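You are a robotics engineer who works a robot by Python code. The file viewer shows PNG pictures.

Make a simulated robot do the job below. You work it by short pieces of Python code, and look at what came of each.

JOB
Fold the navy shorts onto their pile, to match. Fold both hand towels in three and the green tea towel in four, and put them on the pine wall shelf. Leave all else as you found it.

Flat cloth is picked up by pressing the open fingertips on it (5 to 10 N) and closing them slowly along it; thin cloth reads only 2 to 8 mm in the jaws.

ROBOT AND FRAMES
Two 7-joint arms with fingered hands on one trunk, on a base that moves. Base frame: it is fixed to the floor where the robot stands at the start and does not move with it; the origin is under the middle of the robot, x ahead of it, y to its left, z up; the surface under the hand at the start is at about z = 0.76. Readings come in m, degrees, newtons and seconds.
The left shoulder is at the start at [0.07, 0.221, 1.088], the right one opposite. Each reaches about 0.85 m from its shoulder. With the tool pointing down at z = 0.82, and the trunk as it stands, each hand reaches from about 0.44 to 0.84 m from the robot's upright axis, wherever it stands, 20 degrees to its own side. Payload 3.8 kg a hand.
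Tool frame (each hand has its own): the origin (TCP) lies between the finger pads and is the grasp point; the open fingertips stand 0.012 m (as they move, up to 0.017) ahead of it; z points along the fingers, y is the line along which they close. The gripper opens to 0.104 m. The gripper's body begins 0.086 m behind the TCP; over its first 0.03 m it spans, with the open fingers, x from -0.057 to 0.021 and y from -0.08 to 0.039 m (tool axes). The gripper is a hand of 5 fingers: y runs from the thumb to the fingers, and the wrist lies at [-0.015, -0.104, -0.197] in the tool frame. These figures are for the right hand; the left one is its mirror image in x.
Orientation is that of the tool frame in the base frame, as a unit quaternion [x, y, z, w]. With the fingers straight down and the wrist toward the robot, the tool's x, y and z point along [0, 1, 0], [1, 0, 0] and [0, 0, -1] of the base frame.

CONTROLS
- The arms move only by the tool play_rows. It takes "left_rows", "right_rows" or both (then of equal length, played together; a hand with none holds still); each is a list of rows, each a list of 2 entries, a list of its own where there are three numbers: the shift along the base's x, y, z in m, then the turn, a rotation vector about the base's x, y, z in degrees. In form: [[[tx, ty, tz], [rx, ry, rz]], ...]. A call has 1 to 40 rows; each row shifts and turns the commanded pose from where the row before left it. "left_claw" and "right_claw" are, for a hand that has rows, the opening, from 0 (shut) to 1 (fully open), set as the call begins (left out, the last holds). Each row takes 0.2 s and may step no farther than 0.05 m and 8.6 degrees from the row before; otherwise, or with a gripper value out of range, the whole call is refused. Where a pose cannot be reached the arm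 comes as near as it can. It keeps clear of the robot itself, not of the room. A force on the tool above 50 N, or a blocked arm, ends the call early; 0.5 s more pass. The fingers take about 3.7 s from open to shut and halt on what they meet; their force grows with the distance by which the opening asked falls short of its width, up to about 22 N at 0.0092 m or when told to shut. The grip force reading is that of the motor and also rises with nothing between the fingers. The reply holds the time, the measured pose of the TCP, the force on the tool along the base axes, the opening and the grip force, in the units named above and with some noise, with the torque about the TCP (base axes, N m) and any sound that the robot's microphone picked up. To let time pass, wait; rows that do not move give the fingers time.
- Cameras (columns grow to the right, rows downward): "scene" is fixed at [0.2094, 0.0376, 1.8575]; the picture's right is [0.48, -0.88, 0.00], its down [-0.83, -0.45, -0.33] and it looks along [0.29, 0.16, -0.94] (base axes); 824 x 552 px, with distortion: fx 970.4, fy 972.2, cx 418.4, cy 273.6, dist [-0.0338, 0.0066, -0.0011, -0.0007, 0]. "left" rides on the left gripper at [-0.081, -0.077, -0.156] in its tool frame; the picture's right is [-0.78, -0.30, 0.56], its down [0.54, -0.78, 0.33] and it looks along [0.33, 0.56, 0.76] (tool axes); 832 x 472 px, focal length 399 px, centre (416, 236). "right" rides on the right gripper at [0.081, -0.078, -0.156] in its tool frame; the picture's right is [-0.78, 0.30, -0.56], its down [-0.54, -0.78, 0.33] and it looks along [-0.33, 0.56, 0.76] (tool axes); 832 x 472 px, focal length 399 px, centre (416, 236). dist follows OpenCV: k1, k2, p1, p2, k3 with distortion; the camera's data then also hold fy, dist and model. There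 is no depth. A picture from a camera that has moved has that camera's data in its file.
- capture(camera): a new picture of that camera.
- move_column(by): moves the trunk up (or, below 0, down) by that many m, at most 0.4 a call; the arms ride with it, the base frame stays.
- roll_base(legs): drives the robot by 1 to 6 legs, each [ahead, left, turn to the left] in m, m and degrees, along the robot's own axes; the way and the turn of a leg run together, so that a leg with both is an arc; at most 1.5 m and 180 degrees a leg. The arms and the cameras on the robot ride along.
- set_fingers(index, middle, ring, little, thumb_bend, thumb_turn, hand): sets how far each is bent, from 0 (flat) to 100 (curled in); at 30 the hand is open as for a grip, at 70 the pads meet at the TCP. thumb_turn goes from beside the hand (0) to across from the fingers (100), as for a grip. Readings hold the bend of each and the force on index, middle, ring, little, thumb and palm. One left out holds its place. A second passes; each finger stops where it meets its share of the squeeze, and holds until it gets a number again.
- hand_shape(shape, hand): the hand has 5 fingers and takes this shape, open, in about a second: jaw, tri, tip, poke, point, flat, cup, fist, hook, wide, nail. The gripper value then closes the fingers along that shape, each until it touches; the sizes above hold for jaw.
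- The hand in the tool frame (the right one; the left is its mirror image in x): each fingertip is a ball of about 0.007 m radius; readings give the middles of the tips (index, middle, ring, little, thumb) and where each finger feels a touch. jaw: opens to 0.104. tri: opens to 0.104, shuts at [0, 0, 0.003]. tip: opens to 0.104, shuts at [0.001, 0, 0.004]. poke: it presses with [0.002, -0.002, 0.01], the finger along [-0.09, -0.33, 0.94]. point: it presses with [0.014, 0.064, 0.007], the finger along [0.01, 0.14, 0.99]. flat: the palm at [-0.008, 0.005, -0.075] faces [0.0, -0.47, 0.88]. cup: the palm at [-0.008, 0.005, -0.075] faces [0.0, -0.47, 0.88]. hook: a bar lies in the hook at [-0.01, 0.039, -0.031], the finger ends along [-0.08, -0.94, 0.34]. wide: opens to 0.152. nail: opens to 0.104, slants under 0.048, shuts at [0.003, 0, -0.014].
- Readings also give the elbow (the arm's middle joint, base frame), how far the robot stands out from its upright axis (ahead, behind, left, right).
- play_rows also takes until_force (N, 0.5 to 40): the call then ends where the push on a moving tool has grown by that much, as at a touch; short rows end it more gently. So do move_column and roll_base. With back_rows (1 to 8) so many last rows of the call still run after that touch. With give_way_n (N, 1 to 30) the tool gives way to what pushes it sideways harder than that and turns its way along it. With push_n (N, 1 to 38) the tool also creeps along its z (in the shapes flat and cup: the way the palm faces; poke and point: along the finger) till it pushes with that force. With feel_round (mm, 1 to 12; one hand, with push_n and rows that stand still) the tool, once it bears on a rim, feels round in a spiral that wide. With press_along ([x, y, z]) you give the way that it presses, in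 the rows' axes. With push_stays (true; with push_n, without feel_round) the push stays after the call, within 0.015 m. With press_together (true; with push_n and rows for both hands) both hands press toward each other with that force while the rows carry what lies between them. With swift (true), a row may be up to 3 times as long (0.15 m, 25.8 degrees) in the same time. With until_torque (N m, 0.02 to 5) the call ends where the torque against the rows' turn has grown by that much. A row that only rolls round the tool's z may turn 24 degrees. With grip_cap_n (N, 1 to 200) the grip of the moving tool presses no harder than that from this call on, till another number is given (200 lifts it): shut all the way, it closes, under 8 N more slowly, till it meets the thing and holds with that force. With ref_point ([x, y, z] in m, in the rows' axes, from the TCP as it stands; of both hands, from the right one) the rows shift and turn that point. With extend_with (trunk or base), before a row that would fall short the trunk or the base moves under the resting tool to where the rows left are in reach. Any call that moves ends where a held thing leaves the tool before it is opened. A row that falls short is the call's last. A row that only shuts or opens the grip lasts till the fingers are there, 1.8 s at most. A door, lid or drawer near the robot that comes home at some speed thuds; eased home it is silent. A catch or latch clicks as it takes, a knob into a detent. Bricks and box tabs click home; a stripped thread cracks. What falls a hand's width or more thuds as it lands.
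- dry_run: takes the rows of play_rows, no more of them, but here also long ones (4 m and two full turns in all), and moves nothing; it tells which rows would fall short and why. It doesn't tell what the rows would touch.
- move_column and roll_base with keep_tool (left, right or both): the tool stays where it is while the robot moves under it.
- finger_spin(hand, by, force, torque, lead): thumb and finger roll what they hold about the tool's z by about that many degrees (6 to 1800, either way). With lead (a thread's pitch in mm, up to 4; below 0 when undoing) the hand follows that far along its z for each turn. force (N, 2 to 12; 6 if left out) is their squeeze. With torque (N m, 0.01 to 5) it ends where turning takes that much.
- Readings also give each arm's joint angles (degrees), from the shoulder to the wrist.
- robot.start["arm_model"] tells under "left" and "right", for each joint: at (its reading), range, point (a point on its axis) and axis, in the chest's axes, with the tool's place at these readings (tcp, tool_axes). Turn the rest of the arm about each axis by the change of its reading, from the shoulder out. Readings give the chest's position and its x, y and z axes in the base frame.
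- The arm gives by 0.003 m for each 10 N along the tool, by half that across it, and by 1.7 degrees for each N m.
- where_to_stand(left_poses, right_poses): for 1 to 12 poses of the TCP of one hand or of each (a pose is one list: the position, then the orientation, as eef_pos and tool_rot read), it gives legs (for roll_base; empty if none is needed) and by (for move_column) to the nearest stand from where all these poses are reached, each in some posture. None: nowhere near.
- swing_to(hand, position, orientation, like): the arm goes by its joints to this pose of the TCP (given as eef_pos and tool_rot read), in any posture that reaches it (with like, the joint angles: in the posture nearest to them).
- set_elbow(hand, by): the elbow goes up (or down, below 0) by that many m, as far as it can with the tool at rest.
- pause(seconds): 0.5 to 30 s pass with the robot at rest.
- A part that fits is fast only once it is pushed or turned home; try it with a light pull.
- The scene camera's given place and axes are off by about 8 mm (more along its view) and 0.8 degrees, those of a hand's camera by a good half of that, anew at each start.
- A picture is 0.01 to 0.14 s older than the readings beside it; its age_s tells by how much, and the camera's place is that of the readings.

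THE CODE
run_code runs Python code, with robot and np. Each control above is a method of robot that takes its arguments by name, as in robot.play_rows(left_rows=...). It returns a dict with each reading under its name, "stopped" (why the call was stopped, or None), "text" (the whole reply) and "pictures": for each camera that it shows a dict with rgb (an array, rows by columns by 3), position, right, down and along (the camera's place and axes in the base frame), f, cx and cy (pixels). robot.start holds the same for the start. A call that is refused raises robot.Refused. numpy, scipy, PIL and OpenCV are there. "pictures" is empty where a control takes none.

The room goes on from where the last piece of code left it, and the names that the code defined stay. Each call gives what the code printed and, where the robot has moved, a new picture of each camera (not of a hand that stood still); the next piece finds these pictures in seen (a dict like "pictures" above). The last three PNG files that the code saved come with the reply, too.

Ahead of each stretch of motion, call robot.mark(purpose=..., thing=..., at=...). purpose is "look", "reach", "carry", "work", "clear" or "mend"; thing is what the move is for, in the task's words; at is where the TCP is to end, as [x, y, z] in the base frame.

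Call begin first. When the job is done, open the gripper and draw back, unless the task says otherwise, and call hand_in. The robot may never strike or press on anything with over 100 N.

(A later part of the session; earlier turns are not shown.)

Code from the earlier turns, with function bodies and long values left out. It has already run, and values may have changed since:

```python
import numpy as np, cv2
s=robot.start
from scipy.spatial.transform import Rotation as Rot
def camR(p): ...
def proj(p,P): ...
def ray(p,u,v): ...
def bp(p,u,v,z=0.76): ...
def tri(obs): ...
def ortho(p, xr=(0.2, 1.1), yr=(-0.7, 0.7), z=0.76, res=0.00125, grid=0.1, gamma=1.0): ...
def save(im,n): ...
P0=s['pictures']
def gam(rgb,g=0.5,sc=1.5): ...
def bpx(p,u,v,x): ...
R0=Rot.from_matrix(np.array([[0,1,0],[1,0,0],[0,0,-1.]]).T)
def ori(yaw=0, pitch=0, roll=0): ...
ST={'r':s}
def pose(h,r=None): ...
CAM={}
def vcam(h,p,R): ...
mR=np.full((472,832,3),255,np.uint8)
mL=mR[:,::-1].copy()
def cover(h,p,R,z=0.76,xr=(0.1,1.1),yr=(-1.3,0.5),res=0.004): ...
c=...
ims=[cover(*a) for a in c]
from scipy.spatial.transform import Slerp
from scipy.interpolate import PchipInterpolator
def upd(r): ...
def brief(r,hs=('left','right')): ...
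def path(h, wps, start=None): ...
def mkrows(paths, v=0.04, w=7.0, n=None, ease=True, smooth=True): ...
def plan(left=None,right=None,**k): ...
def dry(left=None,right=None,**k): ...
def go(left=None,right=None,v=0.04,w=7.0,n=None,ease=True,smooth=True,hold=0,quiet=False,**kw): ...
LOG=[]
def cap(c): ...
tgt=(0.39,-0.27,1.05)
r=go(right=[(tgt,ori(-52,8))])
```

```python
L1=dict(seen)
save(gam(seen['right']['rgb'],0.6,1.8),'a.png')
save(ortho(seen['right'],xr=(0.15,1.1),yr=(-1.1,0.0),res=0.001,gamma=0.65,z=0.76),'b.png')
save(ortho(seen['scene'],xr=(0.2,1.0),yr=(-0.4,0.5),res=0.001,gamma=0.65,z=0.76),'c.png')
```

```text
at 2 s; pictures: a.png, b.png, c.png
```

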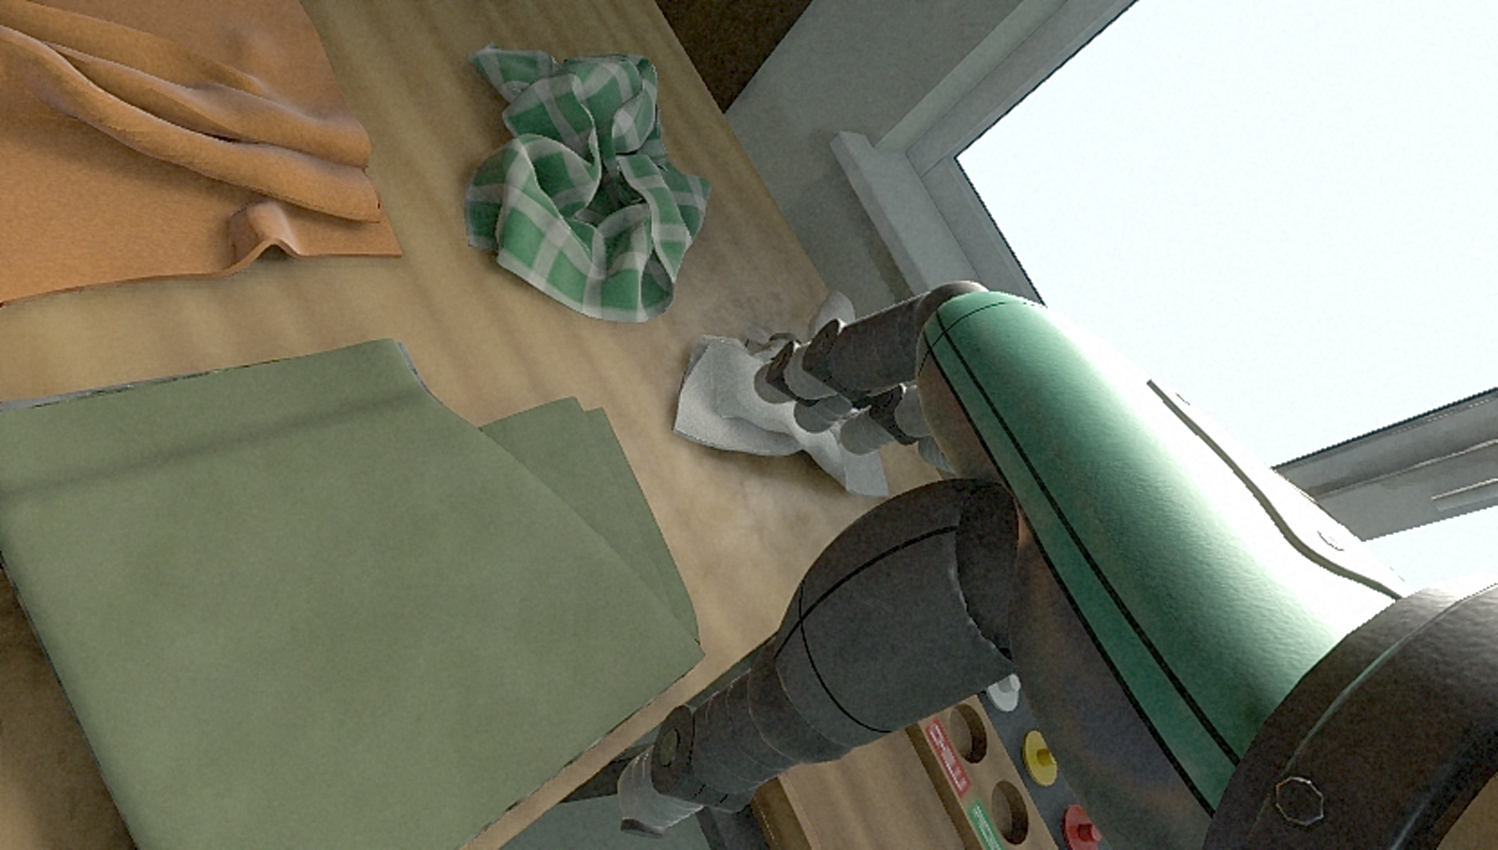

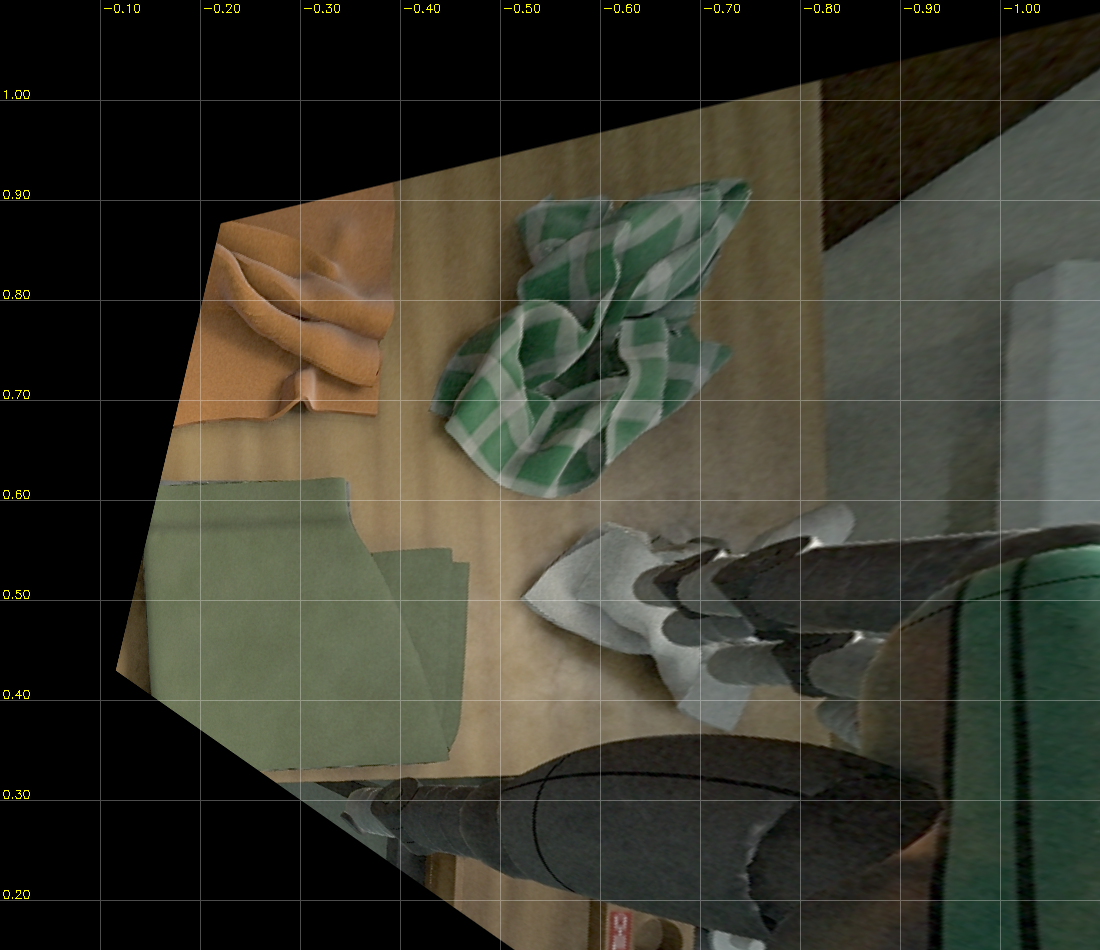

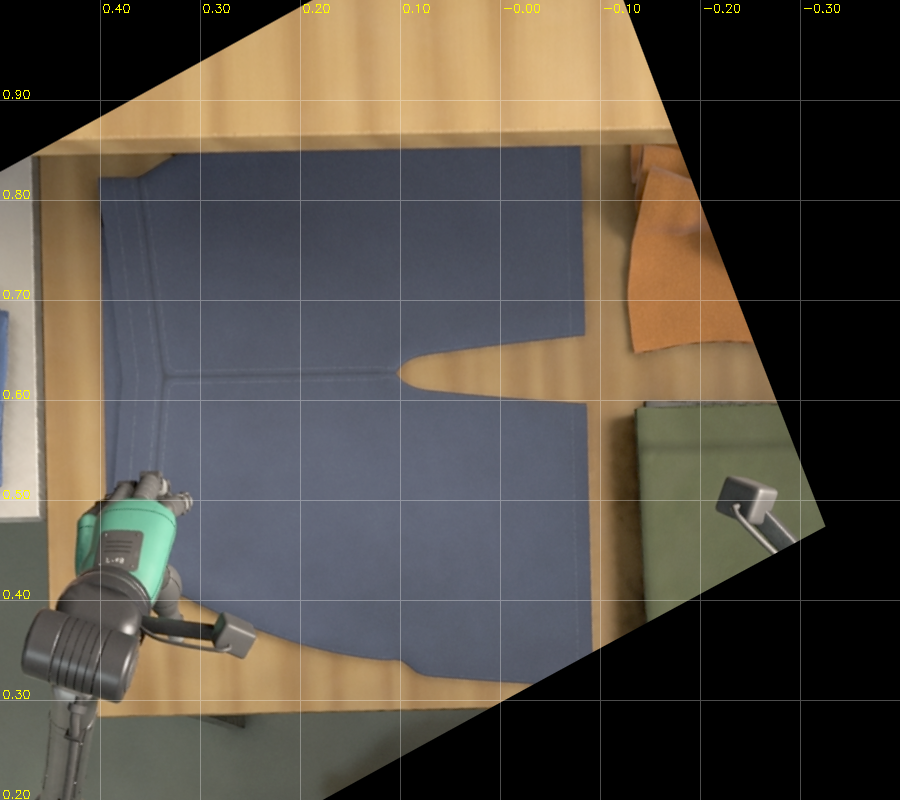

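```python
def PQ(p,R): return [float(x) for x in p]+R.as_quat().tolist()
def wts(L=None,R=None):
    k={}
    if L: k['left_poses']=[PQ(*a) for a in L]
    if R: k['right_poses']=[PQ(*a) for a in R]
    r=robot.where_to_stand(**k); print(r['text']); return r
for yaw in (0,45,90,-45):
    print('yaw',yaw)
    wts([((0.80,0.37,0.77),ori(-yaw)),((0.45,0.37,0.78),ori(-yaw))],[((0.94,-0.05,0.77),ori(yaw)),((0.35,-0.06,0.78),ori(yaw))])
    wts([((0.80,0.37,0.77),ori(-yaw))],[((0.94,-0.05,0.77),ori(yaw))])
r=dry(right=[((0.94,-0.05,0.77),ori(0))])
r=dry(right=[((0.35,-0.06,0.78),ori(0))])
r=dry(right=[((0.35,-0.06,0.78),ori(60))])
```

```text
yaw 0
legs: None
by: None
legs: [[0.225, 0.075, 0.0]]
by: -0.1
yaw 45
legs: None
by: None
legs: [[0.225, 0.075, 0.0]]
by: -0.1
yaw 90
legs: None
by: None
legs: None
by: None
yaw -45
legs: None
by: None
legs: [[0.225, 0.075, 0.0]]
by: -0.1
18 rows: right hand would fall short: row 13, 14, 15, 16, 17, 18 (row 13: the arm is stretched; short by 0.008 m and 1.0 degrees; no clear posture reaches the last pose from here; it does with the base 0.2 m ahead and 0.0 to the left and the trunk moved by -0.15; with extend_with the robot looks for a place from which the rows are in reach)
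right fingertips at the last pose, as now bent (base frame): [[0.999, -0.043, 0.768], [1.0, -0.06, 0.767], [1.0, -0.077, 0.771], [0.998, -0.092, 0.79], [0.882, -0.049, 0.769]]
10 rows: right hand would fall short: row 2, 3, 4, 5, 6, 7, 8, 9, 10 (row 2: joint 4 at its end (1 is at the shoulder); short by 0.016 m and 2.0 degrees; another posture of the arm reaches the last pose; with extend_with the robot looks for a place from which the rows are in reach)
right fingertips at the last pose, as now bent (base frame): [[0.408, -0.054, 0.778], [0.409, -0.071, 0.777], [0.409, -0.088, 0.781], [0.407, -0.103, 0.8], [0.291, -0.059, 0.779]]
18 rows: right hand would fall short: row 2, 3, 4, 5, 6, 7, 8, 9, 10, 11, 12, 13, 14, 15, 16, 17, 18 (row 2: joint 4 at its end (1 is at the shoulder); short by 0.003 m and 1.0 degrees; another posture of the arm reaches the last pose; with extend_with the robot looks for a place from which the rows are in reach)
right fingertips at the last pose, as now bent (base frame): [[0.375, -0.006, 0.778], [0.39, -0.014, 0.777], [0.404, -0.022, 0.781], [0.416, -0.032, 0.8], [0.321, -0.11, 0.779]]
at 2 s; pictures: scene
```

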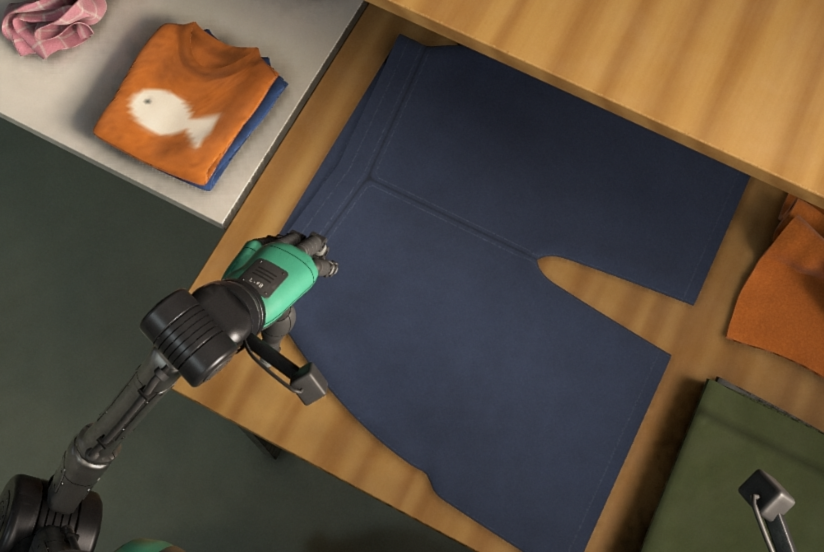

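```python
for pitch in (0,15):
  for x in (0.76,0.79,0.82,0.85,0.88,0.91,0.94):
    r=robot.where_to_stand(left_poses=[PQ((x,0.24,0.77),ori(0,pitch))])
    d=robot.dry_run(left_rows=plan(left=[((x,0.24,0.77),ori(0,pitch))])['left_rows'])
    print(pitch,x,r['legs'],r['by'],'|',d['text'].split('\n')[0][:260])
print(d.keys())
```

```text
0 0.76 [[0.075, 0.0, 0.0]] -0.1 | every row is in reach
0 0.79 [[0.075, 0.0, 0.0]] -0.1 | left hand would fall short: row 11 (row 11: the arm is stretched; short by 0.005 m and 0.0 degrees; the last pose is in reach with the trunk moved by -0.1 m; with extend_with the robot looks for a place from which the rows are in reach)
0 0.82 [[0.15, 0.0, 0.0]] -0.1 | left hand would fall short: row 11, 12 (row 11: the arm is stretched; short by 0.017 m and 0.0 degrees; the last pose is in reach with the trunk moved by -0.15 m; with extend_with the robot looks for a place from which the rows are in reach)
0 0.85 [[0.15, 0.0, 0.0]] -0.1 | left hand would fall short: row 11, 12, 13 (row 11: the arm is stretched; short by 0.01 m and 0.0 degrees; the last pose is in reach with the trunk moved by -0.15 m; with extend_with the robot looks for a place from which the rows are in reach)
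0 0.88 [[0.225, 0.075, 0.0]] -0.1 | left hand would fall short: row 11, 12, 13, 14 (row 11: the arm is stretched; short by 0.005 m and 0.0 degrees; no clear posture reaches the last pose from here; it does with the base 0.1 m ahead and 0.0 to the left and the trunk moved by -0.15; with extend_wi
0 0.91 [[0.225, 0.075, 0.0]] -0.1 | left hand would fall short: row 11, 12, 13, 14 (row 11: the arm is stretched; short by 0.028 m and 0.0 degrees; no clear posture reaches the last pose from here; it does with the base 0.1 m ahead and 0.0 to the left and the trunk moved by -0.15; with extend_wi
0 0.94 [[0.225, 0.075, 0.0]] -0.1 | left hand would fall short: row 11, 12, 13, 14, 15 (row 11: the arm is stretched; short by 0.022 m and 0.0 degrees; no clear posture reaches the last pose from here; it does with the base 0.2 m ahead and 0.0 to the left; with extend_with the robot looks for a 
15 0.76 [] -0.1 | every row is in reach
15 0.79 [[0.075, 0.0, 0.0]] -0.1 | every row is in reach
15 0.82 [[0.075, 0.0, 0.0]] -0.1 | every row is in reach
15 0.85 [[0.15, 0.0, 0.0]] -0.1 | left hand would fall short: row 12, 13 (row 12: the arm is stretched; short by 0.009 m and 0.0 degrees; the last pose is in reach with the trunk moved by -0.15 m; with extend_with the robot looks for a place from which the rows are in reach)
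15 0.88 [[0.15, 0.0, 0.0]] -0.1 | left hand would fall short: row 12, 13, 14 (row 12: the arm is stretched; short by 0.004 m and 0.0 degrees; the last pose is in reach with the trunk moved by -0.1 m; with extend_with the robot looks for a place from which the rows are in reach)
15 0.91 [[0.15, 0.0, 0.0]] -0.1 | left hand would fall short: row 12, 13, 14 (row 12: the arm is stretched; short by 0.032 m and 1.0 degrees; the last pose is in reach with the trunk moved by -0.15 m; with extend_with the robot looks for a place from which the rows are in reach)
15 0.94 [[0.225, 0.075, 0.0]] -0.1 | left hand would fall short: row 12, 13, 14, 15 (row 12: the arm is stretched; short by 0.027 m and 1.0 degrees; no clear posture reaches the last pose from here; it does with the base 0.1 m ahead and 0.0 to the left and the trunk moved by -0.15; with extend_wi
dict_keys(['stopped', 'text', 'left hand would fall short', 'left fingertips at the last pose, as now bent (base frame)', 'pictures'])
at 2 s; pictures: scene
```

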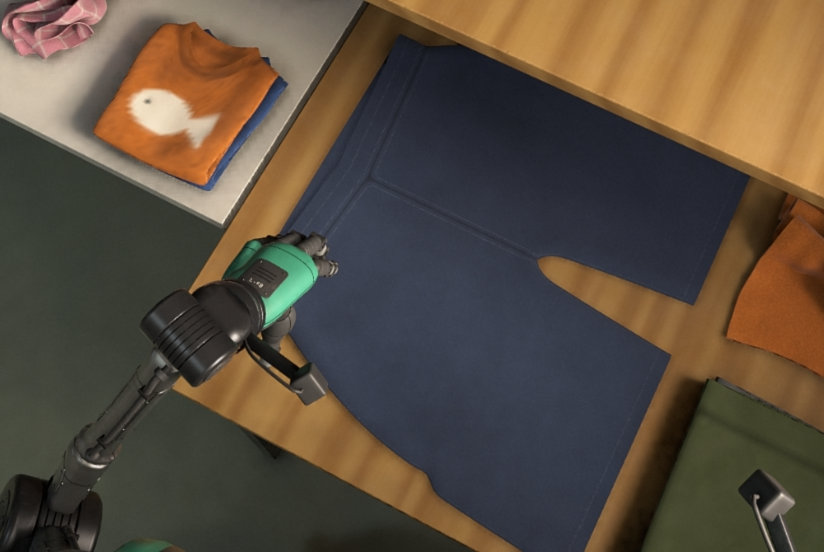

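```python
from scipy.optimize import least_squares
AM=s['arm_model']
def fk(h,q):
    m=AM[h]; pts=np.array(m['point']); ax=np.array(m['axis']); ax=ax/np.linalg.norm(ax,axis=1)[:,None]
    R=np.eye(3); t=np.zeros(3); J=[]
    for i in range(7):
        J.append(R@pts[i]+t)
        Ri=cv2.Rodrigues(ax[i]*np.radians(q[i]-m['at'][i]))[0]
        t=R@(pts[i]-Ri@pts[i])+t; R=R@Ri
    return R@np.array(m['tcp'])+t, R@np.array(m['tool_axes']).T, np.array(J)
def chest_now():
    r=ST['r']; return np.array(r['chest position']),np.array(r['chest axes']).T
def chest_at(bx,by,hd=0,z=1.096,tilt=12.15,x=0.0347):
    Rz=Rot.from_euler('z',hd,degrees=True)
    return np.array([bx,by,0])+Rz.apply([x,0,z]),(Rz*Rot.from_euler('y',tilt,degrees=True)).as_matrix()
def fkw(h,q,ch=None):
    c,C=ch or chest_now(); p,R,J=fk(h,q); return c+C@p,C@R,c+J@C.T
QN=np.array([45,35,-20,100,30,-70,30.])
def ik(h,p,R,ch=None,q0=None,wn=0.00004,qn=None):
    ch=ch or chest_now(); rg=np.array(AM[h]['range']); Rm=R.as_matrix(); qn=QN if qn is None else np.array(qn)
    mid=rg.mean(1); half=(rg[:,1]-rg[:,0])/2
    def f(q):
        a,B,J=fkw(h,q,ch)
        return np.r_[a-p,0.15*cv2.Rodrigues(B@Rm.T)[0].ravel(),wn*(q-qn)*0.3,0.002*((q-mid)/half)**8]
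    q0=np.clip(qn if q0 is None else q0,rg[:,0]+1,rg[:,1]-1)
    o=least_squares(f,q0,bounds=(rg[:,0],rg[:,1]),x_scale=30,max_nfev=60)
    a,B,J=fkw(h,o.x,ch)
    return o.x,np.linalg.norm(a-p),np.degrees(np.linalg.norm(cv2.Rodrigues(B@Rm.T)[0])),J
def chk(h,p,R,ch=None,q0=None,lab=''):
    q,e,a,J=ik(h,np.array(p,float),R,ch,q0)
    print(lab,h[0],np.round(p,3),'err %.3f %.1f'%(e,a),'q',np.round(q).astype(int),'el',np.round(J[3],2),'wr',np.round(J[5],2)); return q
p,R,J=fkw('right',ST['r']['right_joint angles']); print(p,ST['r']['right_eef_pos'],J[3])
ch=chest_at(-0.25,0.15)
for p,pi in [((0.35,-0.07,1.0),25),((0.35,-0.07,0.77),0),((0.28,-0.07,0.9),10),((0.25,-0.07,1.03),20),((0.25,-0.07,1.03),30),((0.41,-0.07,1.06),15),((0.5,-0.07,1.02),0)]: chk('right',p,ori(0,pi),ch)
for p,pi in [((0.46,0.37,0.77),0),((0.27,0.37,0.92),20),((0.41,0.37,0.95),0)]: chk('left',p,ori(0,pi),ch)
ch=chest_at(-0.02,0.15)
for p,pi in [((0.73,-0.07,0.78),0),((0.72,-0.07,0.78),-15),((0.70,-0.07,0.78),-25)]: chk('right',p,ori(0,pi),ch)
```

```text
[ 0.38929399 -0.27039161  1.04981563] [0.3897, -0.2706, 1.0488] [ 0.16673395 -0.47759734  1.19314835]
 r [ 0.35 -0.07  1.  ] err 0.000 0.0 q [ 49  40 -18 122  25 -83  33] el [-0.02 -0.25  0.92] wr [ 0.17 -0.08  1.13]
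 r [ 0.35 -0.07  0.77] err 0.000 0.0 q [ 40  36 -28 101  27 -76  30] el [-0.04 -0.23  0.88] wr [ 0.25 -0.08  0.97]
 r [ 0.28 -0.07  0.9 ] err 0.000 0.0 q [ 38  50 -20 129  33 -86  41] el [-0.07 -0.29  0.92] wr [ 0.14 -0.08  1.08]
 r [ 0.25 -0.07  1.03] err 0.000 0.0 q [ 55  61 -19 139  46 -91  50] el [-0.05 -0.32  1.  ] wr [ 0.08 -0.08  1.18]
 r [ 0.25 -0.07  1.03] err 0.002 0.9 q [ 40  54  -8 144  33 -87  45] el [-0.07 -0.3   0.95] wr [ 0.06 -0.09  1.15]
 r [ 0.41 -0.07  1.06] err 0.000 0.0 q [ 77  35 -30  97  37 -90  29] el [ 0.06 -0.23  1.  ] wr [ 0.26 -0.08  1.22]
 r [ 0.5  -0.07  1.02] err 0.000 0.0 q [ 92  16 -30  50  31 -86  12] el [ 0.11 -0.14  1.06] wr [ 0.4  -0.08  1.22]
 l [0.46 0.37 0.77] err 0.000 0.0 q [ 59  22 -30  69  26 -68  19] el [0.04 0.47 0.92] wr [0.36 0.39 0.97]
 l [0.27 0.37 0.92] err 0.000 0.0 q [ 27  47 -12 138  23 -81  40] el [-0.1   0.58  0.9 ] wr [0.1  0.39 1.07]
 l [0.41 0.37 0.95] err 0.000 0.0 q [ 72  33 -34  89  40 -91  27] el [0.05 0.52 0.98] wr [0.31 0.39 1.15]
 r [ 0.73 -0.07  0.78] err 0.000 0.0 q [ 68  17 -31  52  26 -63  14] el [ 0.3  -0.14  0.95] wr [ 0.63 -0.08  0.98]
 r [ 0.72 -0.07  0.78] err 0.000 0.1 q [ 87   5 -28  14  27 -65   2] el [ 0.34 -0.08  1.04] wr [ 0.67 -0.08  1.  ]
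 r [ 0.7  -0.07  0.78] err 0.006 3.2 q [ 89   4 -33  11  32 -71   2] el [ 0.34 -0.08  1.05] wr [ 0.67 -0.08  1.  ]
at 2 s; pictures: none, as the robot has not moved
```

```python
robot.mark(purpose='reach',thing='navy shorts',at=[0.35,-0.07,0.98])
r=upd(robot.roll_base(legs=[[-0.245,0.15,0]])); print(r['text'])
d=dry(left=[((0.38,0.37,0.95),ori(0,20))],right=[((0.32,-0.07,1.0),ori(0,28))])
```

```text
clock: 4.9
left_eef_pos: [0.1665, 0.4318, 0.8893]
left_tool_rot: [0.706, 0.708, -0.003, 0.001]
left_wrist_force: [-0.5, 0.1, -0.1]
left_wrist_torque: [-0.01, -0.07, 0.0]
left_finger_gap: 0.1037
left_gripper_force: 0.0
left_shape: jaw
left_bend: [30.0, 30.0, 30.0, 30.0, 30.0, 97.0]
left_finger forces: [0.0, 0.0, 0.1, 0.1, 0.1, 0.0]
left_fingertips: [[-0.0063, 0.0581, 0.0033], [0.0104, 0.0594, 0.0038], [0.0283, 0.0603, 0.0003], [0.0425, 0.0563, -0.0182], [-0.0002, -0.0592, 0.0021]]
left_joint angles: [12.2, 34.2, 14.9, 143.8, 37.7, -105.2, 20.2]
left_elbow: [-0.1471, 0.54, 0.8509]
right_eef_pos: [0.1424, -0.1222, 1.0504]
right_tool_rot: [0.943, 0.325, 0.024, 0.066]
right_wrist_force: [0.0, 0.3, -0.1]
right_wrist_torque: [-0.05, 0.0, -0.02]
right_finger_gap: 0.1037
right_gripper_force: 0.0
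right_shape: jaw
right_bend: [30.0, 30.0, 30.0, 30.0, 30.0, 97.0]
right_finger forces: [0.0, 0.0, 0.0, 0.0, 0.0, 0.0]
right_fingertips: [[0.0061, 0.0582, 0.0032], [-0.0115, 0.0596, 0.0042], [-0.028, 0.059, 0.0001], [-0.0433, 0.0565, -0.0189], [0.0001, -0.0588, 0.0022]]
right_joint angles: [153.3, 66.3, -109.2, 139.6, 82.9, -115.2, 111.9]
right_elbow: [-0.0799, -0.3289, 1.1931]
trunk travel left (down, up): [-0.172, 0.284]
robot x, y, heading: [-0.244, 0.1497, 0.0]
stands out: [0.49, 0.38, 0.47, 0.54]
chest position: [-0.2161, 0.1489, 1.0962]
chest axes: [[0.9778, -0.0017, -0.2093], [0.0016, 1.0, -0.0006], [0.2093, 0.0002, 0.9778]]
9 rows: every row is in reach
left fingertips at the last pose, as now bent (base frame): [[0.436, 0.364, 0.967], [0.437, 0.381, 0.967], [0.437, 0.398, 0.971], [0.428, 0.413, 0.988], [0.326, 0.37, 0.928]]
right fingertips at the last pose, as now bent (base frame): [[0.373, -0.065, 1.024], [0.375, -0.082, 1.024], [0.373, -0.099, 1.027], [0.362, -0.114, 1.043], [0.269, -0.071, 0.97]]
at 5 s; pictures: scene, right, left
```

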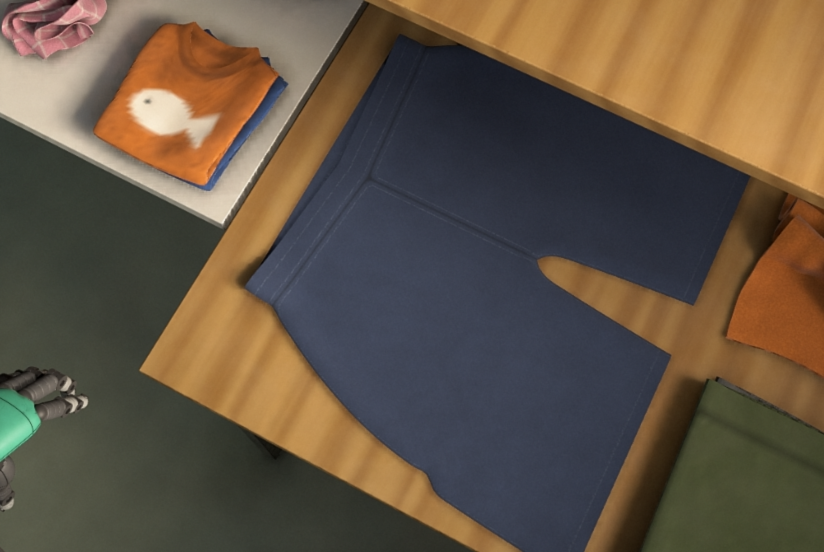

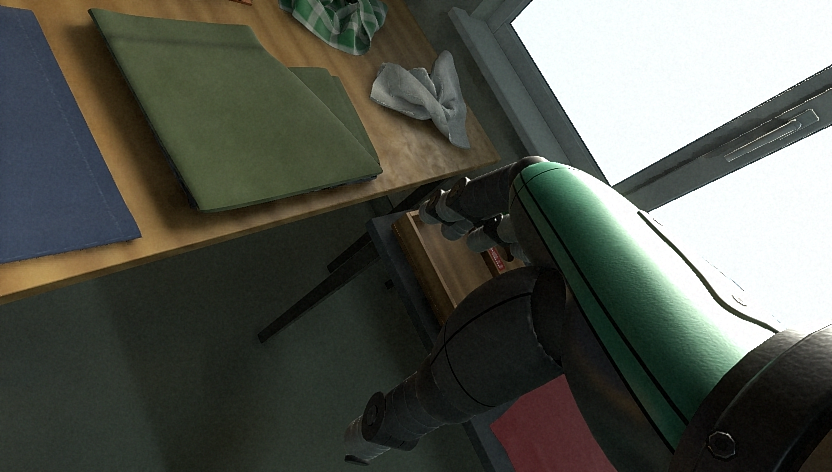

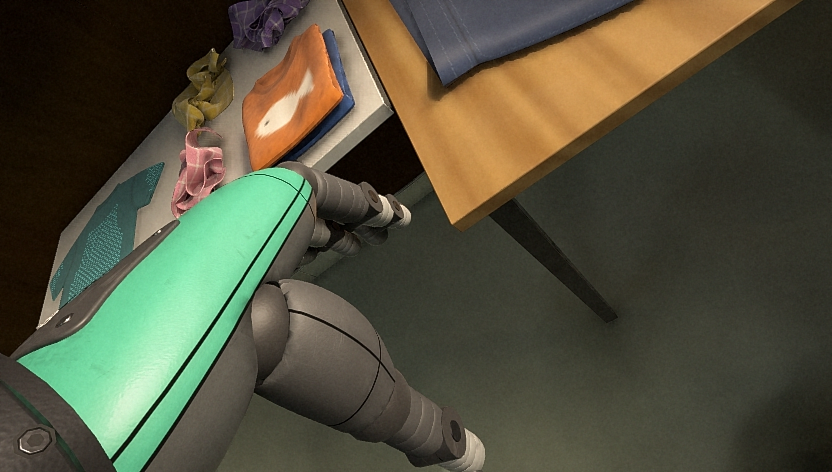

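```python
L2=dict(seen)
def crop(p,box,sc=4,g=0.7):
    x0,y0,x1,y1=box; return gam(np.ascontiguousarray(p['rgb'][y0:y1,x0:x1]),g,sc)
save(np.hstack([crop(L2['left'],(130,0,330,230),4,0.55),crop(P0['left'],(100,80,300,310),4,0.55)]),'a.png')
save(crop(L2['right'],(70,0,520,260),3.3,0.55),'b.png')
save(ortho(seen['right'],xr=(0.2,0.8),yr=(-0.9,0.1),res=0.0008,gamma=0.6,z=0.76),'c.png')
```

```text
at 5 s; pictures: a.png, b.png, c.png
```

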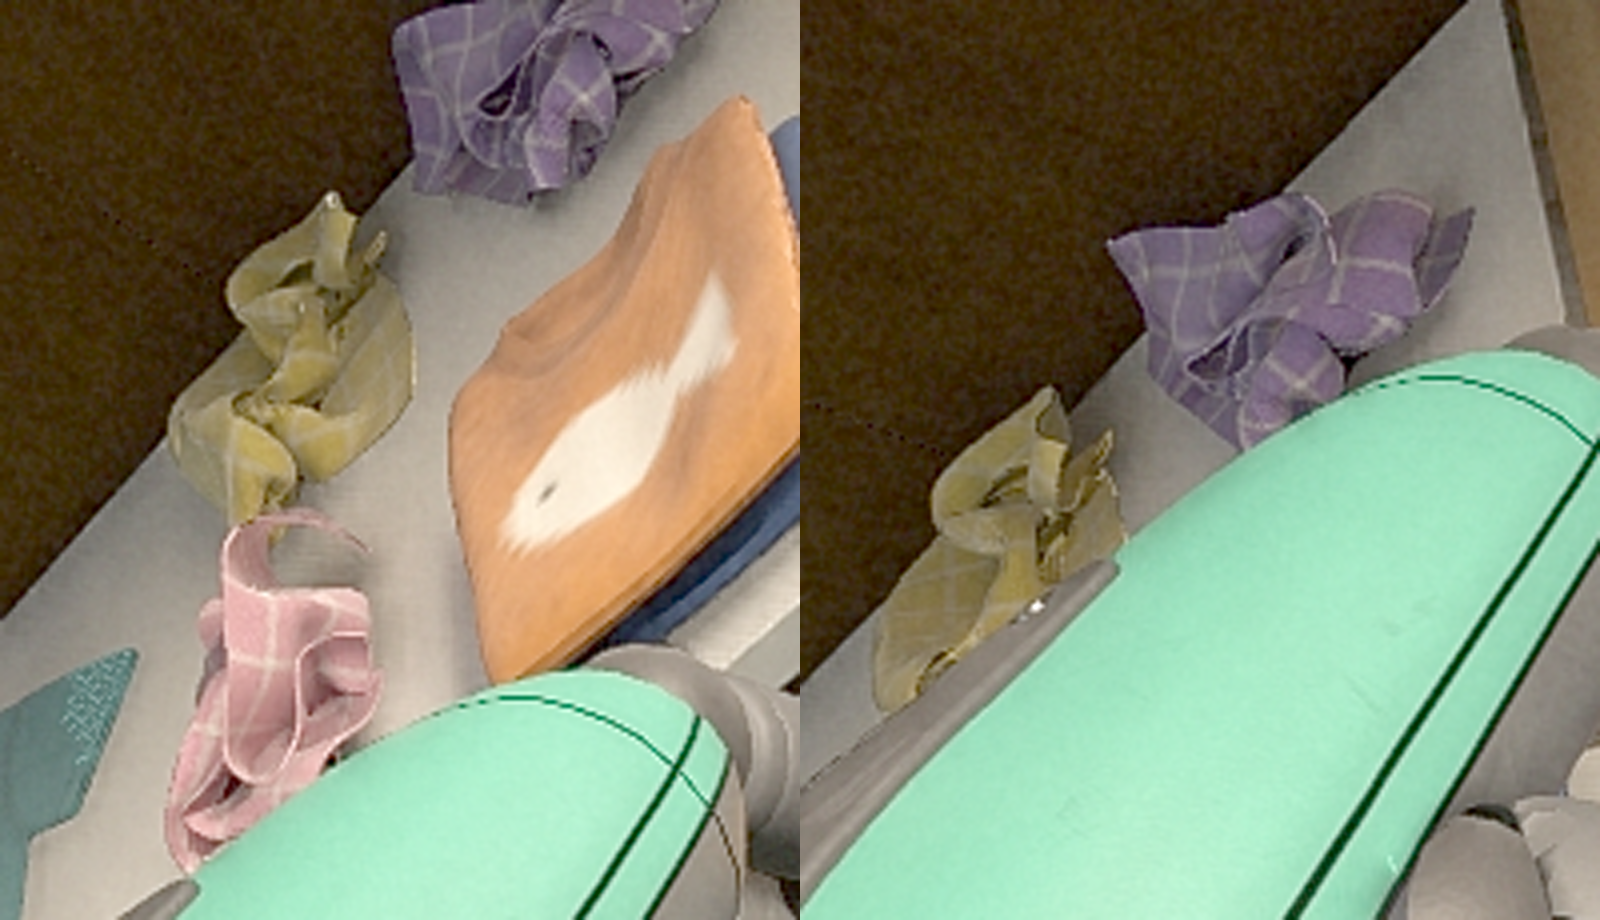

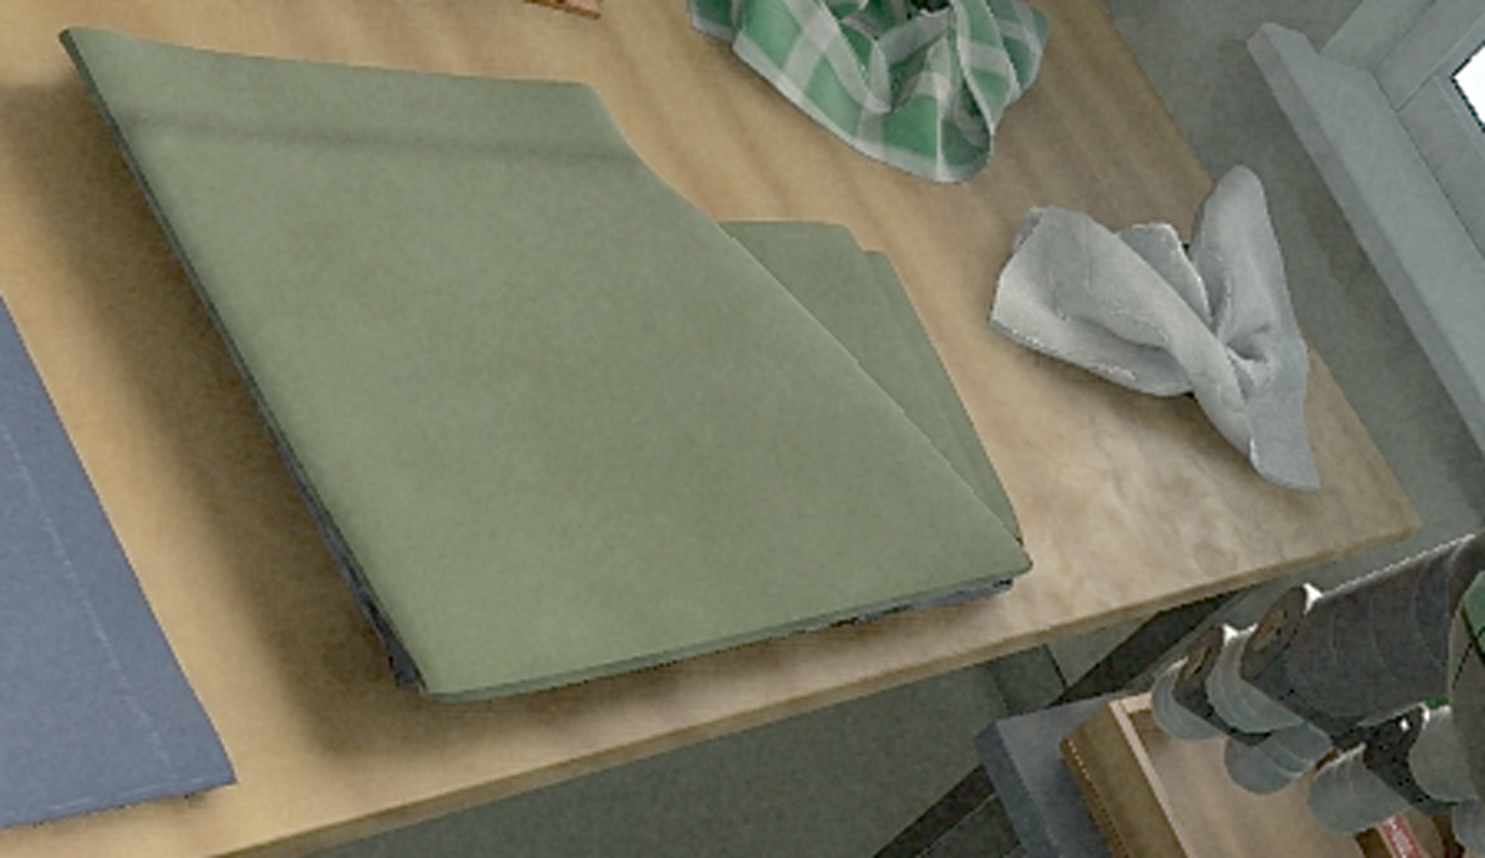

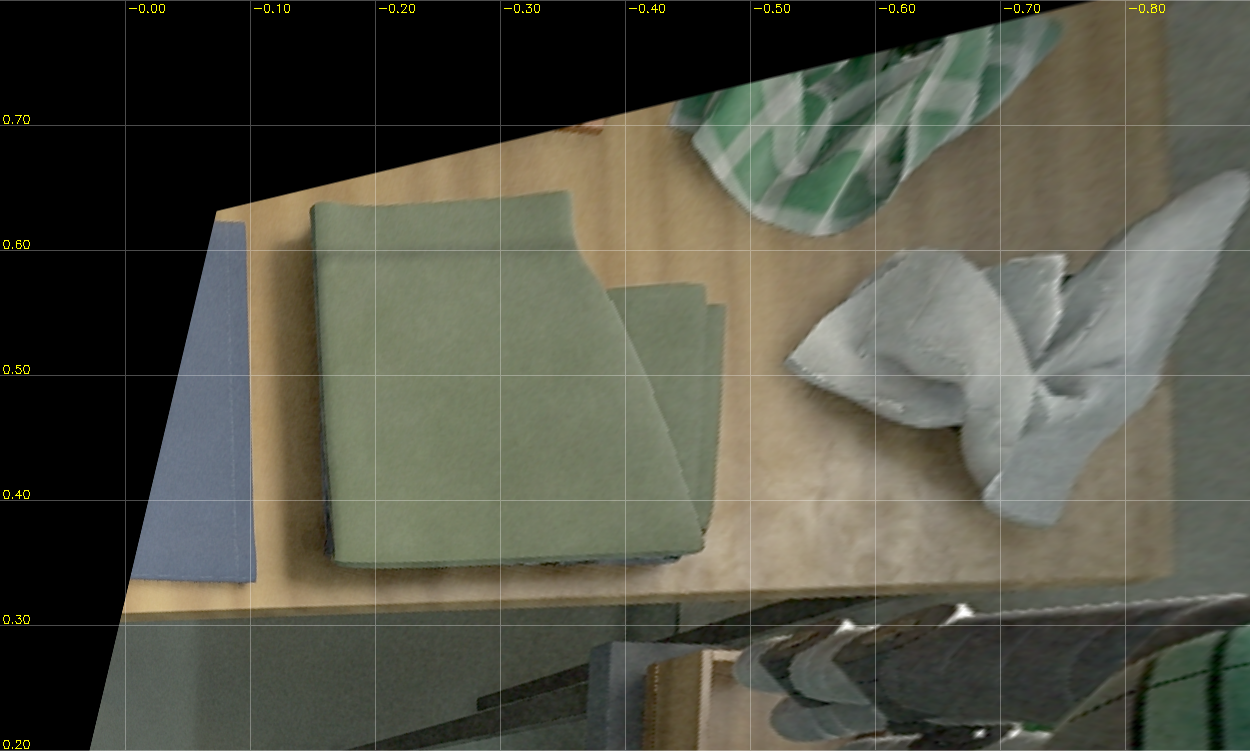

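```python
robot.mark(purpose='reach',thing='navy shorts, near corners',at=[0.32,-0.07,0.98])
r=go(left=[((0.37,0.37,0.95),ori(0,28))],right=[((0.31,-0.07,0.98),ori(0,30))],left_claw=0.7,right_claw=0.7)
print(r['left_fingertips'],r['right_fingertips'],r['right_joint angles'],r['left_joint angles'],r['right_bend'])
```

```text
t=7.5 stopped=None
 l: p=[0.3708, 0.3685, 0.9497] ypr=(-0,28,0) F=[-0.2, 0.2, -0.4] gap=0.0741 g=0.0 ff=[0.0, 0.0, 0.1, 0.1, 0.1, 0.1] el=[-0.0381, 0.5099, 0.8711]
 r: p=[0.3106, -0.071, 0.979] ypr=(-0,30,-0) F=[-0.1, -0.3, -0.1] gap=0.0749 g=0.0 ff=[0.1, 0.0, 0.0, 0.0, 0.0, 0.1] el=[-0.0771, -0.3449, 1.1361]
[[-0.006, 0.0429, 0.0038], [0.0113, 0.0422, 0.0036], [0.0272, 0.0439, -0.0002], [0.0423, 0.0453, -0.0147], [-0.0003, -0.0437, 0.0033]] [[0.0065, 0.0434, 0.0035], [-0.0114, 0.0439, 0.0045], [-0.0268, 0.0443, -0.0003], [-0.0417, 0.0451, -0.0142], [0.0004, -0.0446, 0.003]] [136.1, 72.9, -123.8, 134.0, 29.1, -57.6, 83.7] [37.9, 30.1, -12.7, 119.9, 14.5, -74.5, 25.6] [42.0, 42.0, 42.0, 43.0, 41.0, 99.0]
at 7 s; pictures: scene, right, left
```

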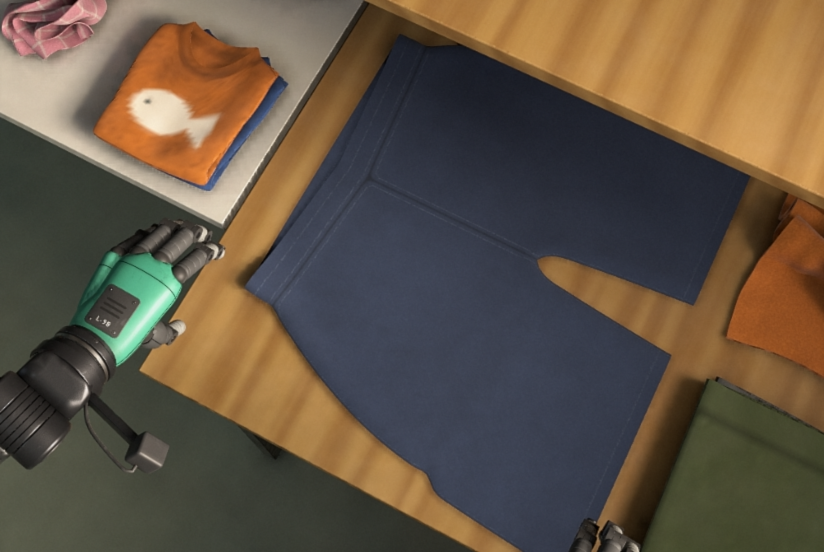

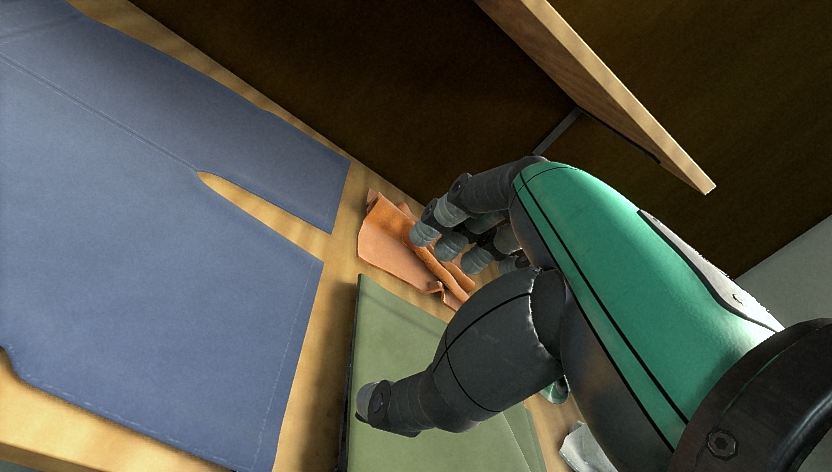

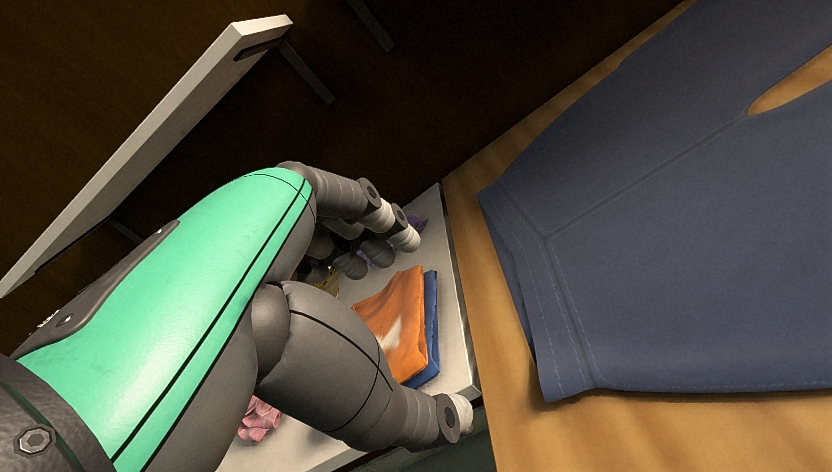

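```python
L3=dict(seen)
V={'s':('scene',L3['scene']),'r0':('right',P0['right']),'r1':('right',L1['right']),'r2':('right',L2['right']),'r3':('right',L3['right']),'l0':('left',P0['left']),'l2':('left',L2['left']),'l3':('left',L3['left'])}
OB={'s':dict(A=(538,262),B=(671,355),C=(694,304),F=(399,35),G=(246,286),H=(371,178),I=(140,371),J=(222,224),K1=(727,339),PFL=(708,379)),
'r0':dict(A=(93,197),B=(289,337),C=(319,273),D=(404,99),K1=(355,313),PFL=(336,371)),
'r1':dict(K2=(223,141),PWR=(219,188),PNR=(391,364),G1=(320,220),G2=(336,227),GC=(374,239)),
'r2':dict(E=(141,237),B=(42,8),PFL=(89,10),PWR=(248,25),PNR=(382,173),G1=(327,69),G2=(338,76),K2=(252,4),GC=(370,96)),
'r3':dict(A=(196,172),B=(324,262),C=(331,234),D=(350,160),K1=(357,255),PFL=(359,274)),
'l0':dict(A=(592,16),F=(316,102),H=(392,174)),
'l2':dict(G=(443,86),I=(455,224),J=(392,111)),
'l3':dict(A=(747,112),F=(476,194),G=(543,402),H=(545,238),J=(479,391))}
tiles=[]
for v,o in OB.items():
    im=np.pad(V[v][1]['rgb'],((20,20),(20,20),(0,0)))
    for k,(u,w) in o.items():
        t=gam(np.ascontiguousarray(im[w+8:w+33,u+8:u+33]),0.6,6); cv2.drawMarker(t,(75,75),(255,0,0),cv2.MARKER_CROSS,8,1); cv2.putText(t,v+k,(2,14),0,0.5,(255,255,0),1); tiles.append(t)
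while len(tiles)%10: tiles.append(np.zeros_like(tiles[0]))
save(np.vstack([np.hstack(tiles[i:i+10]) for i in range(0,len(tiles),10)]),'a.png')
save(crop(L3['right'],(450,0,750,220),4,0.6),'b.png')
```

```text
at 7 s; pictures: a.png, b.png
```

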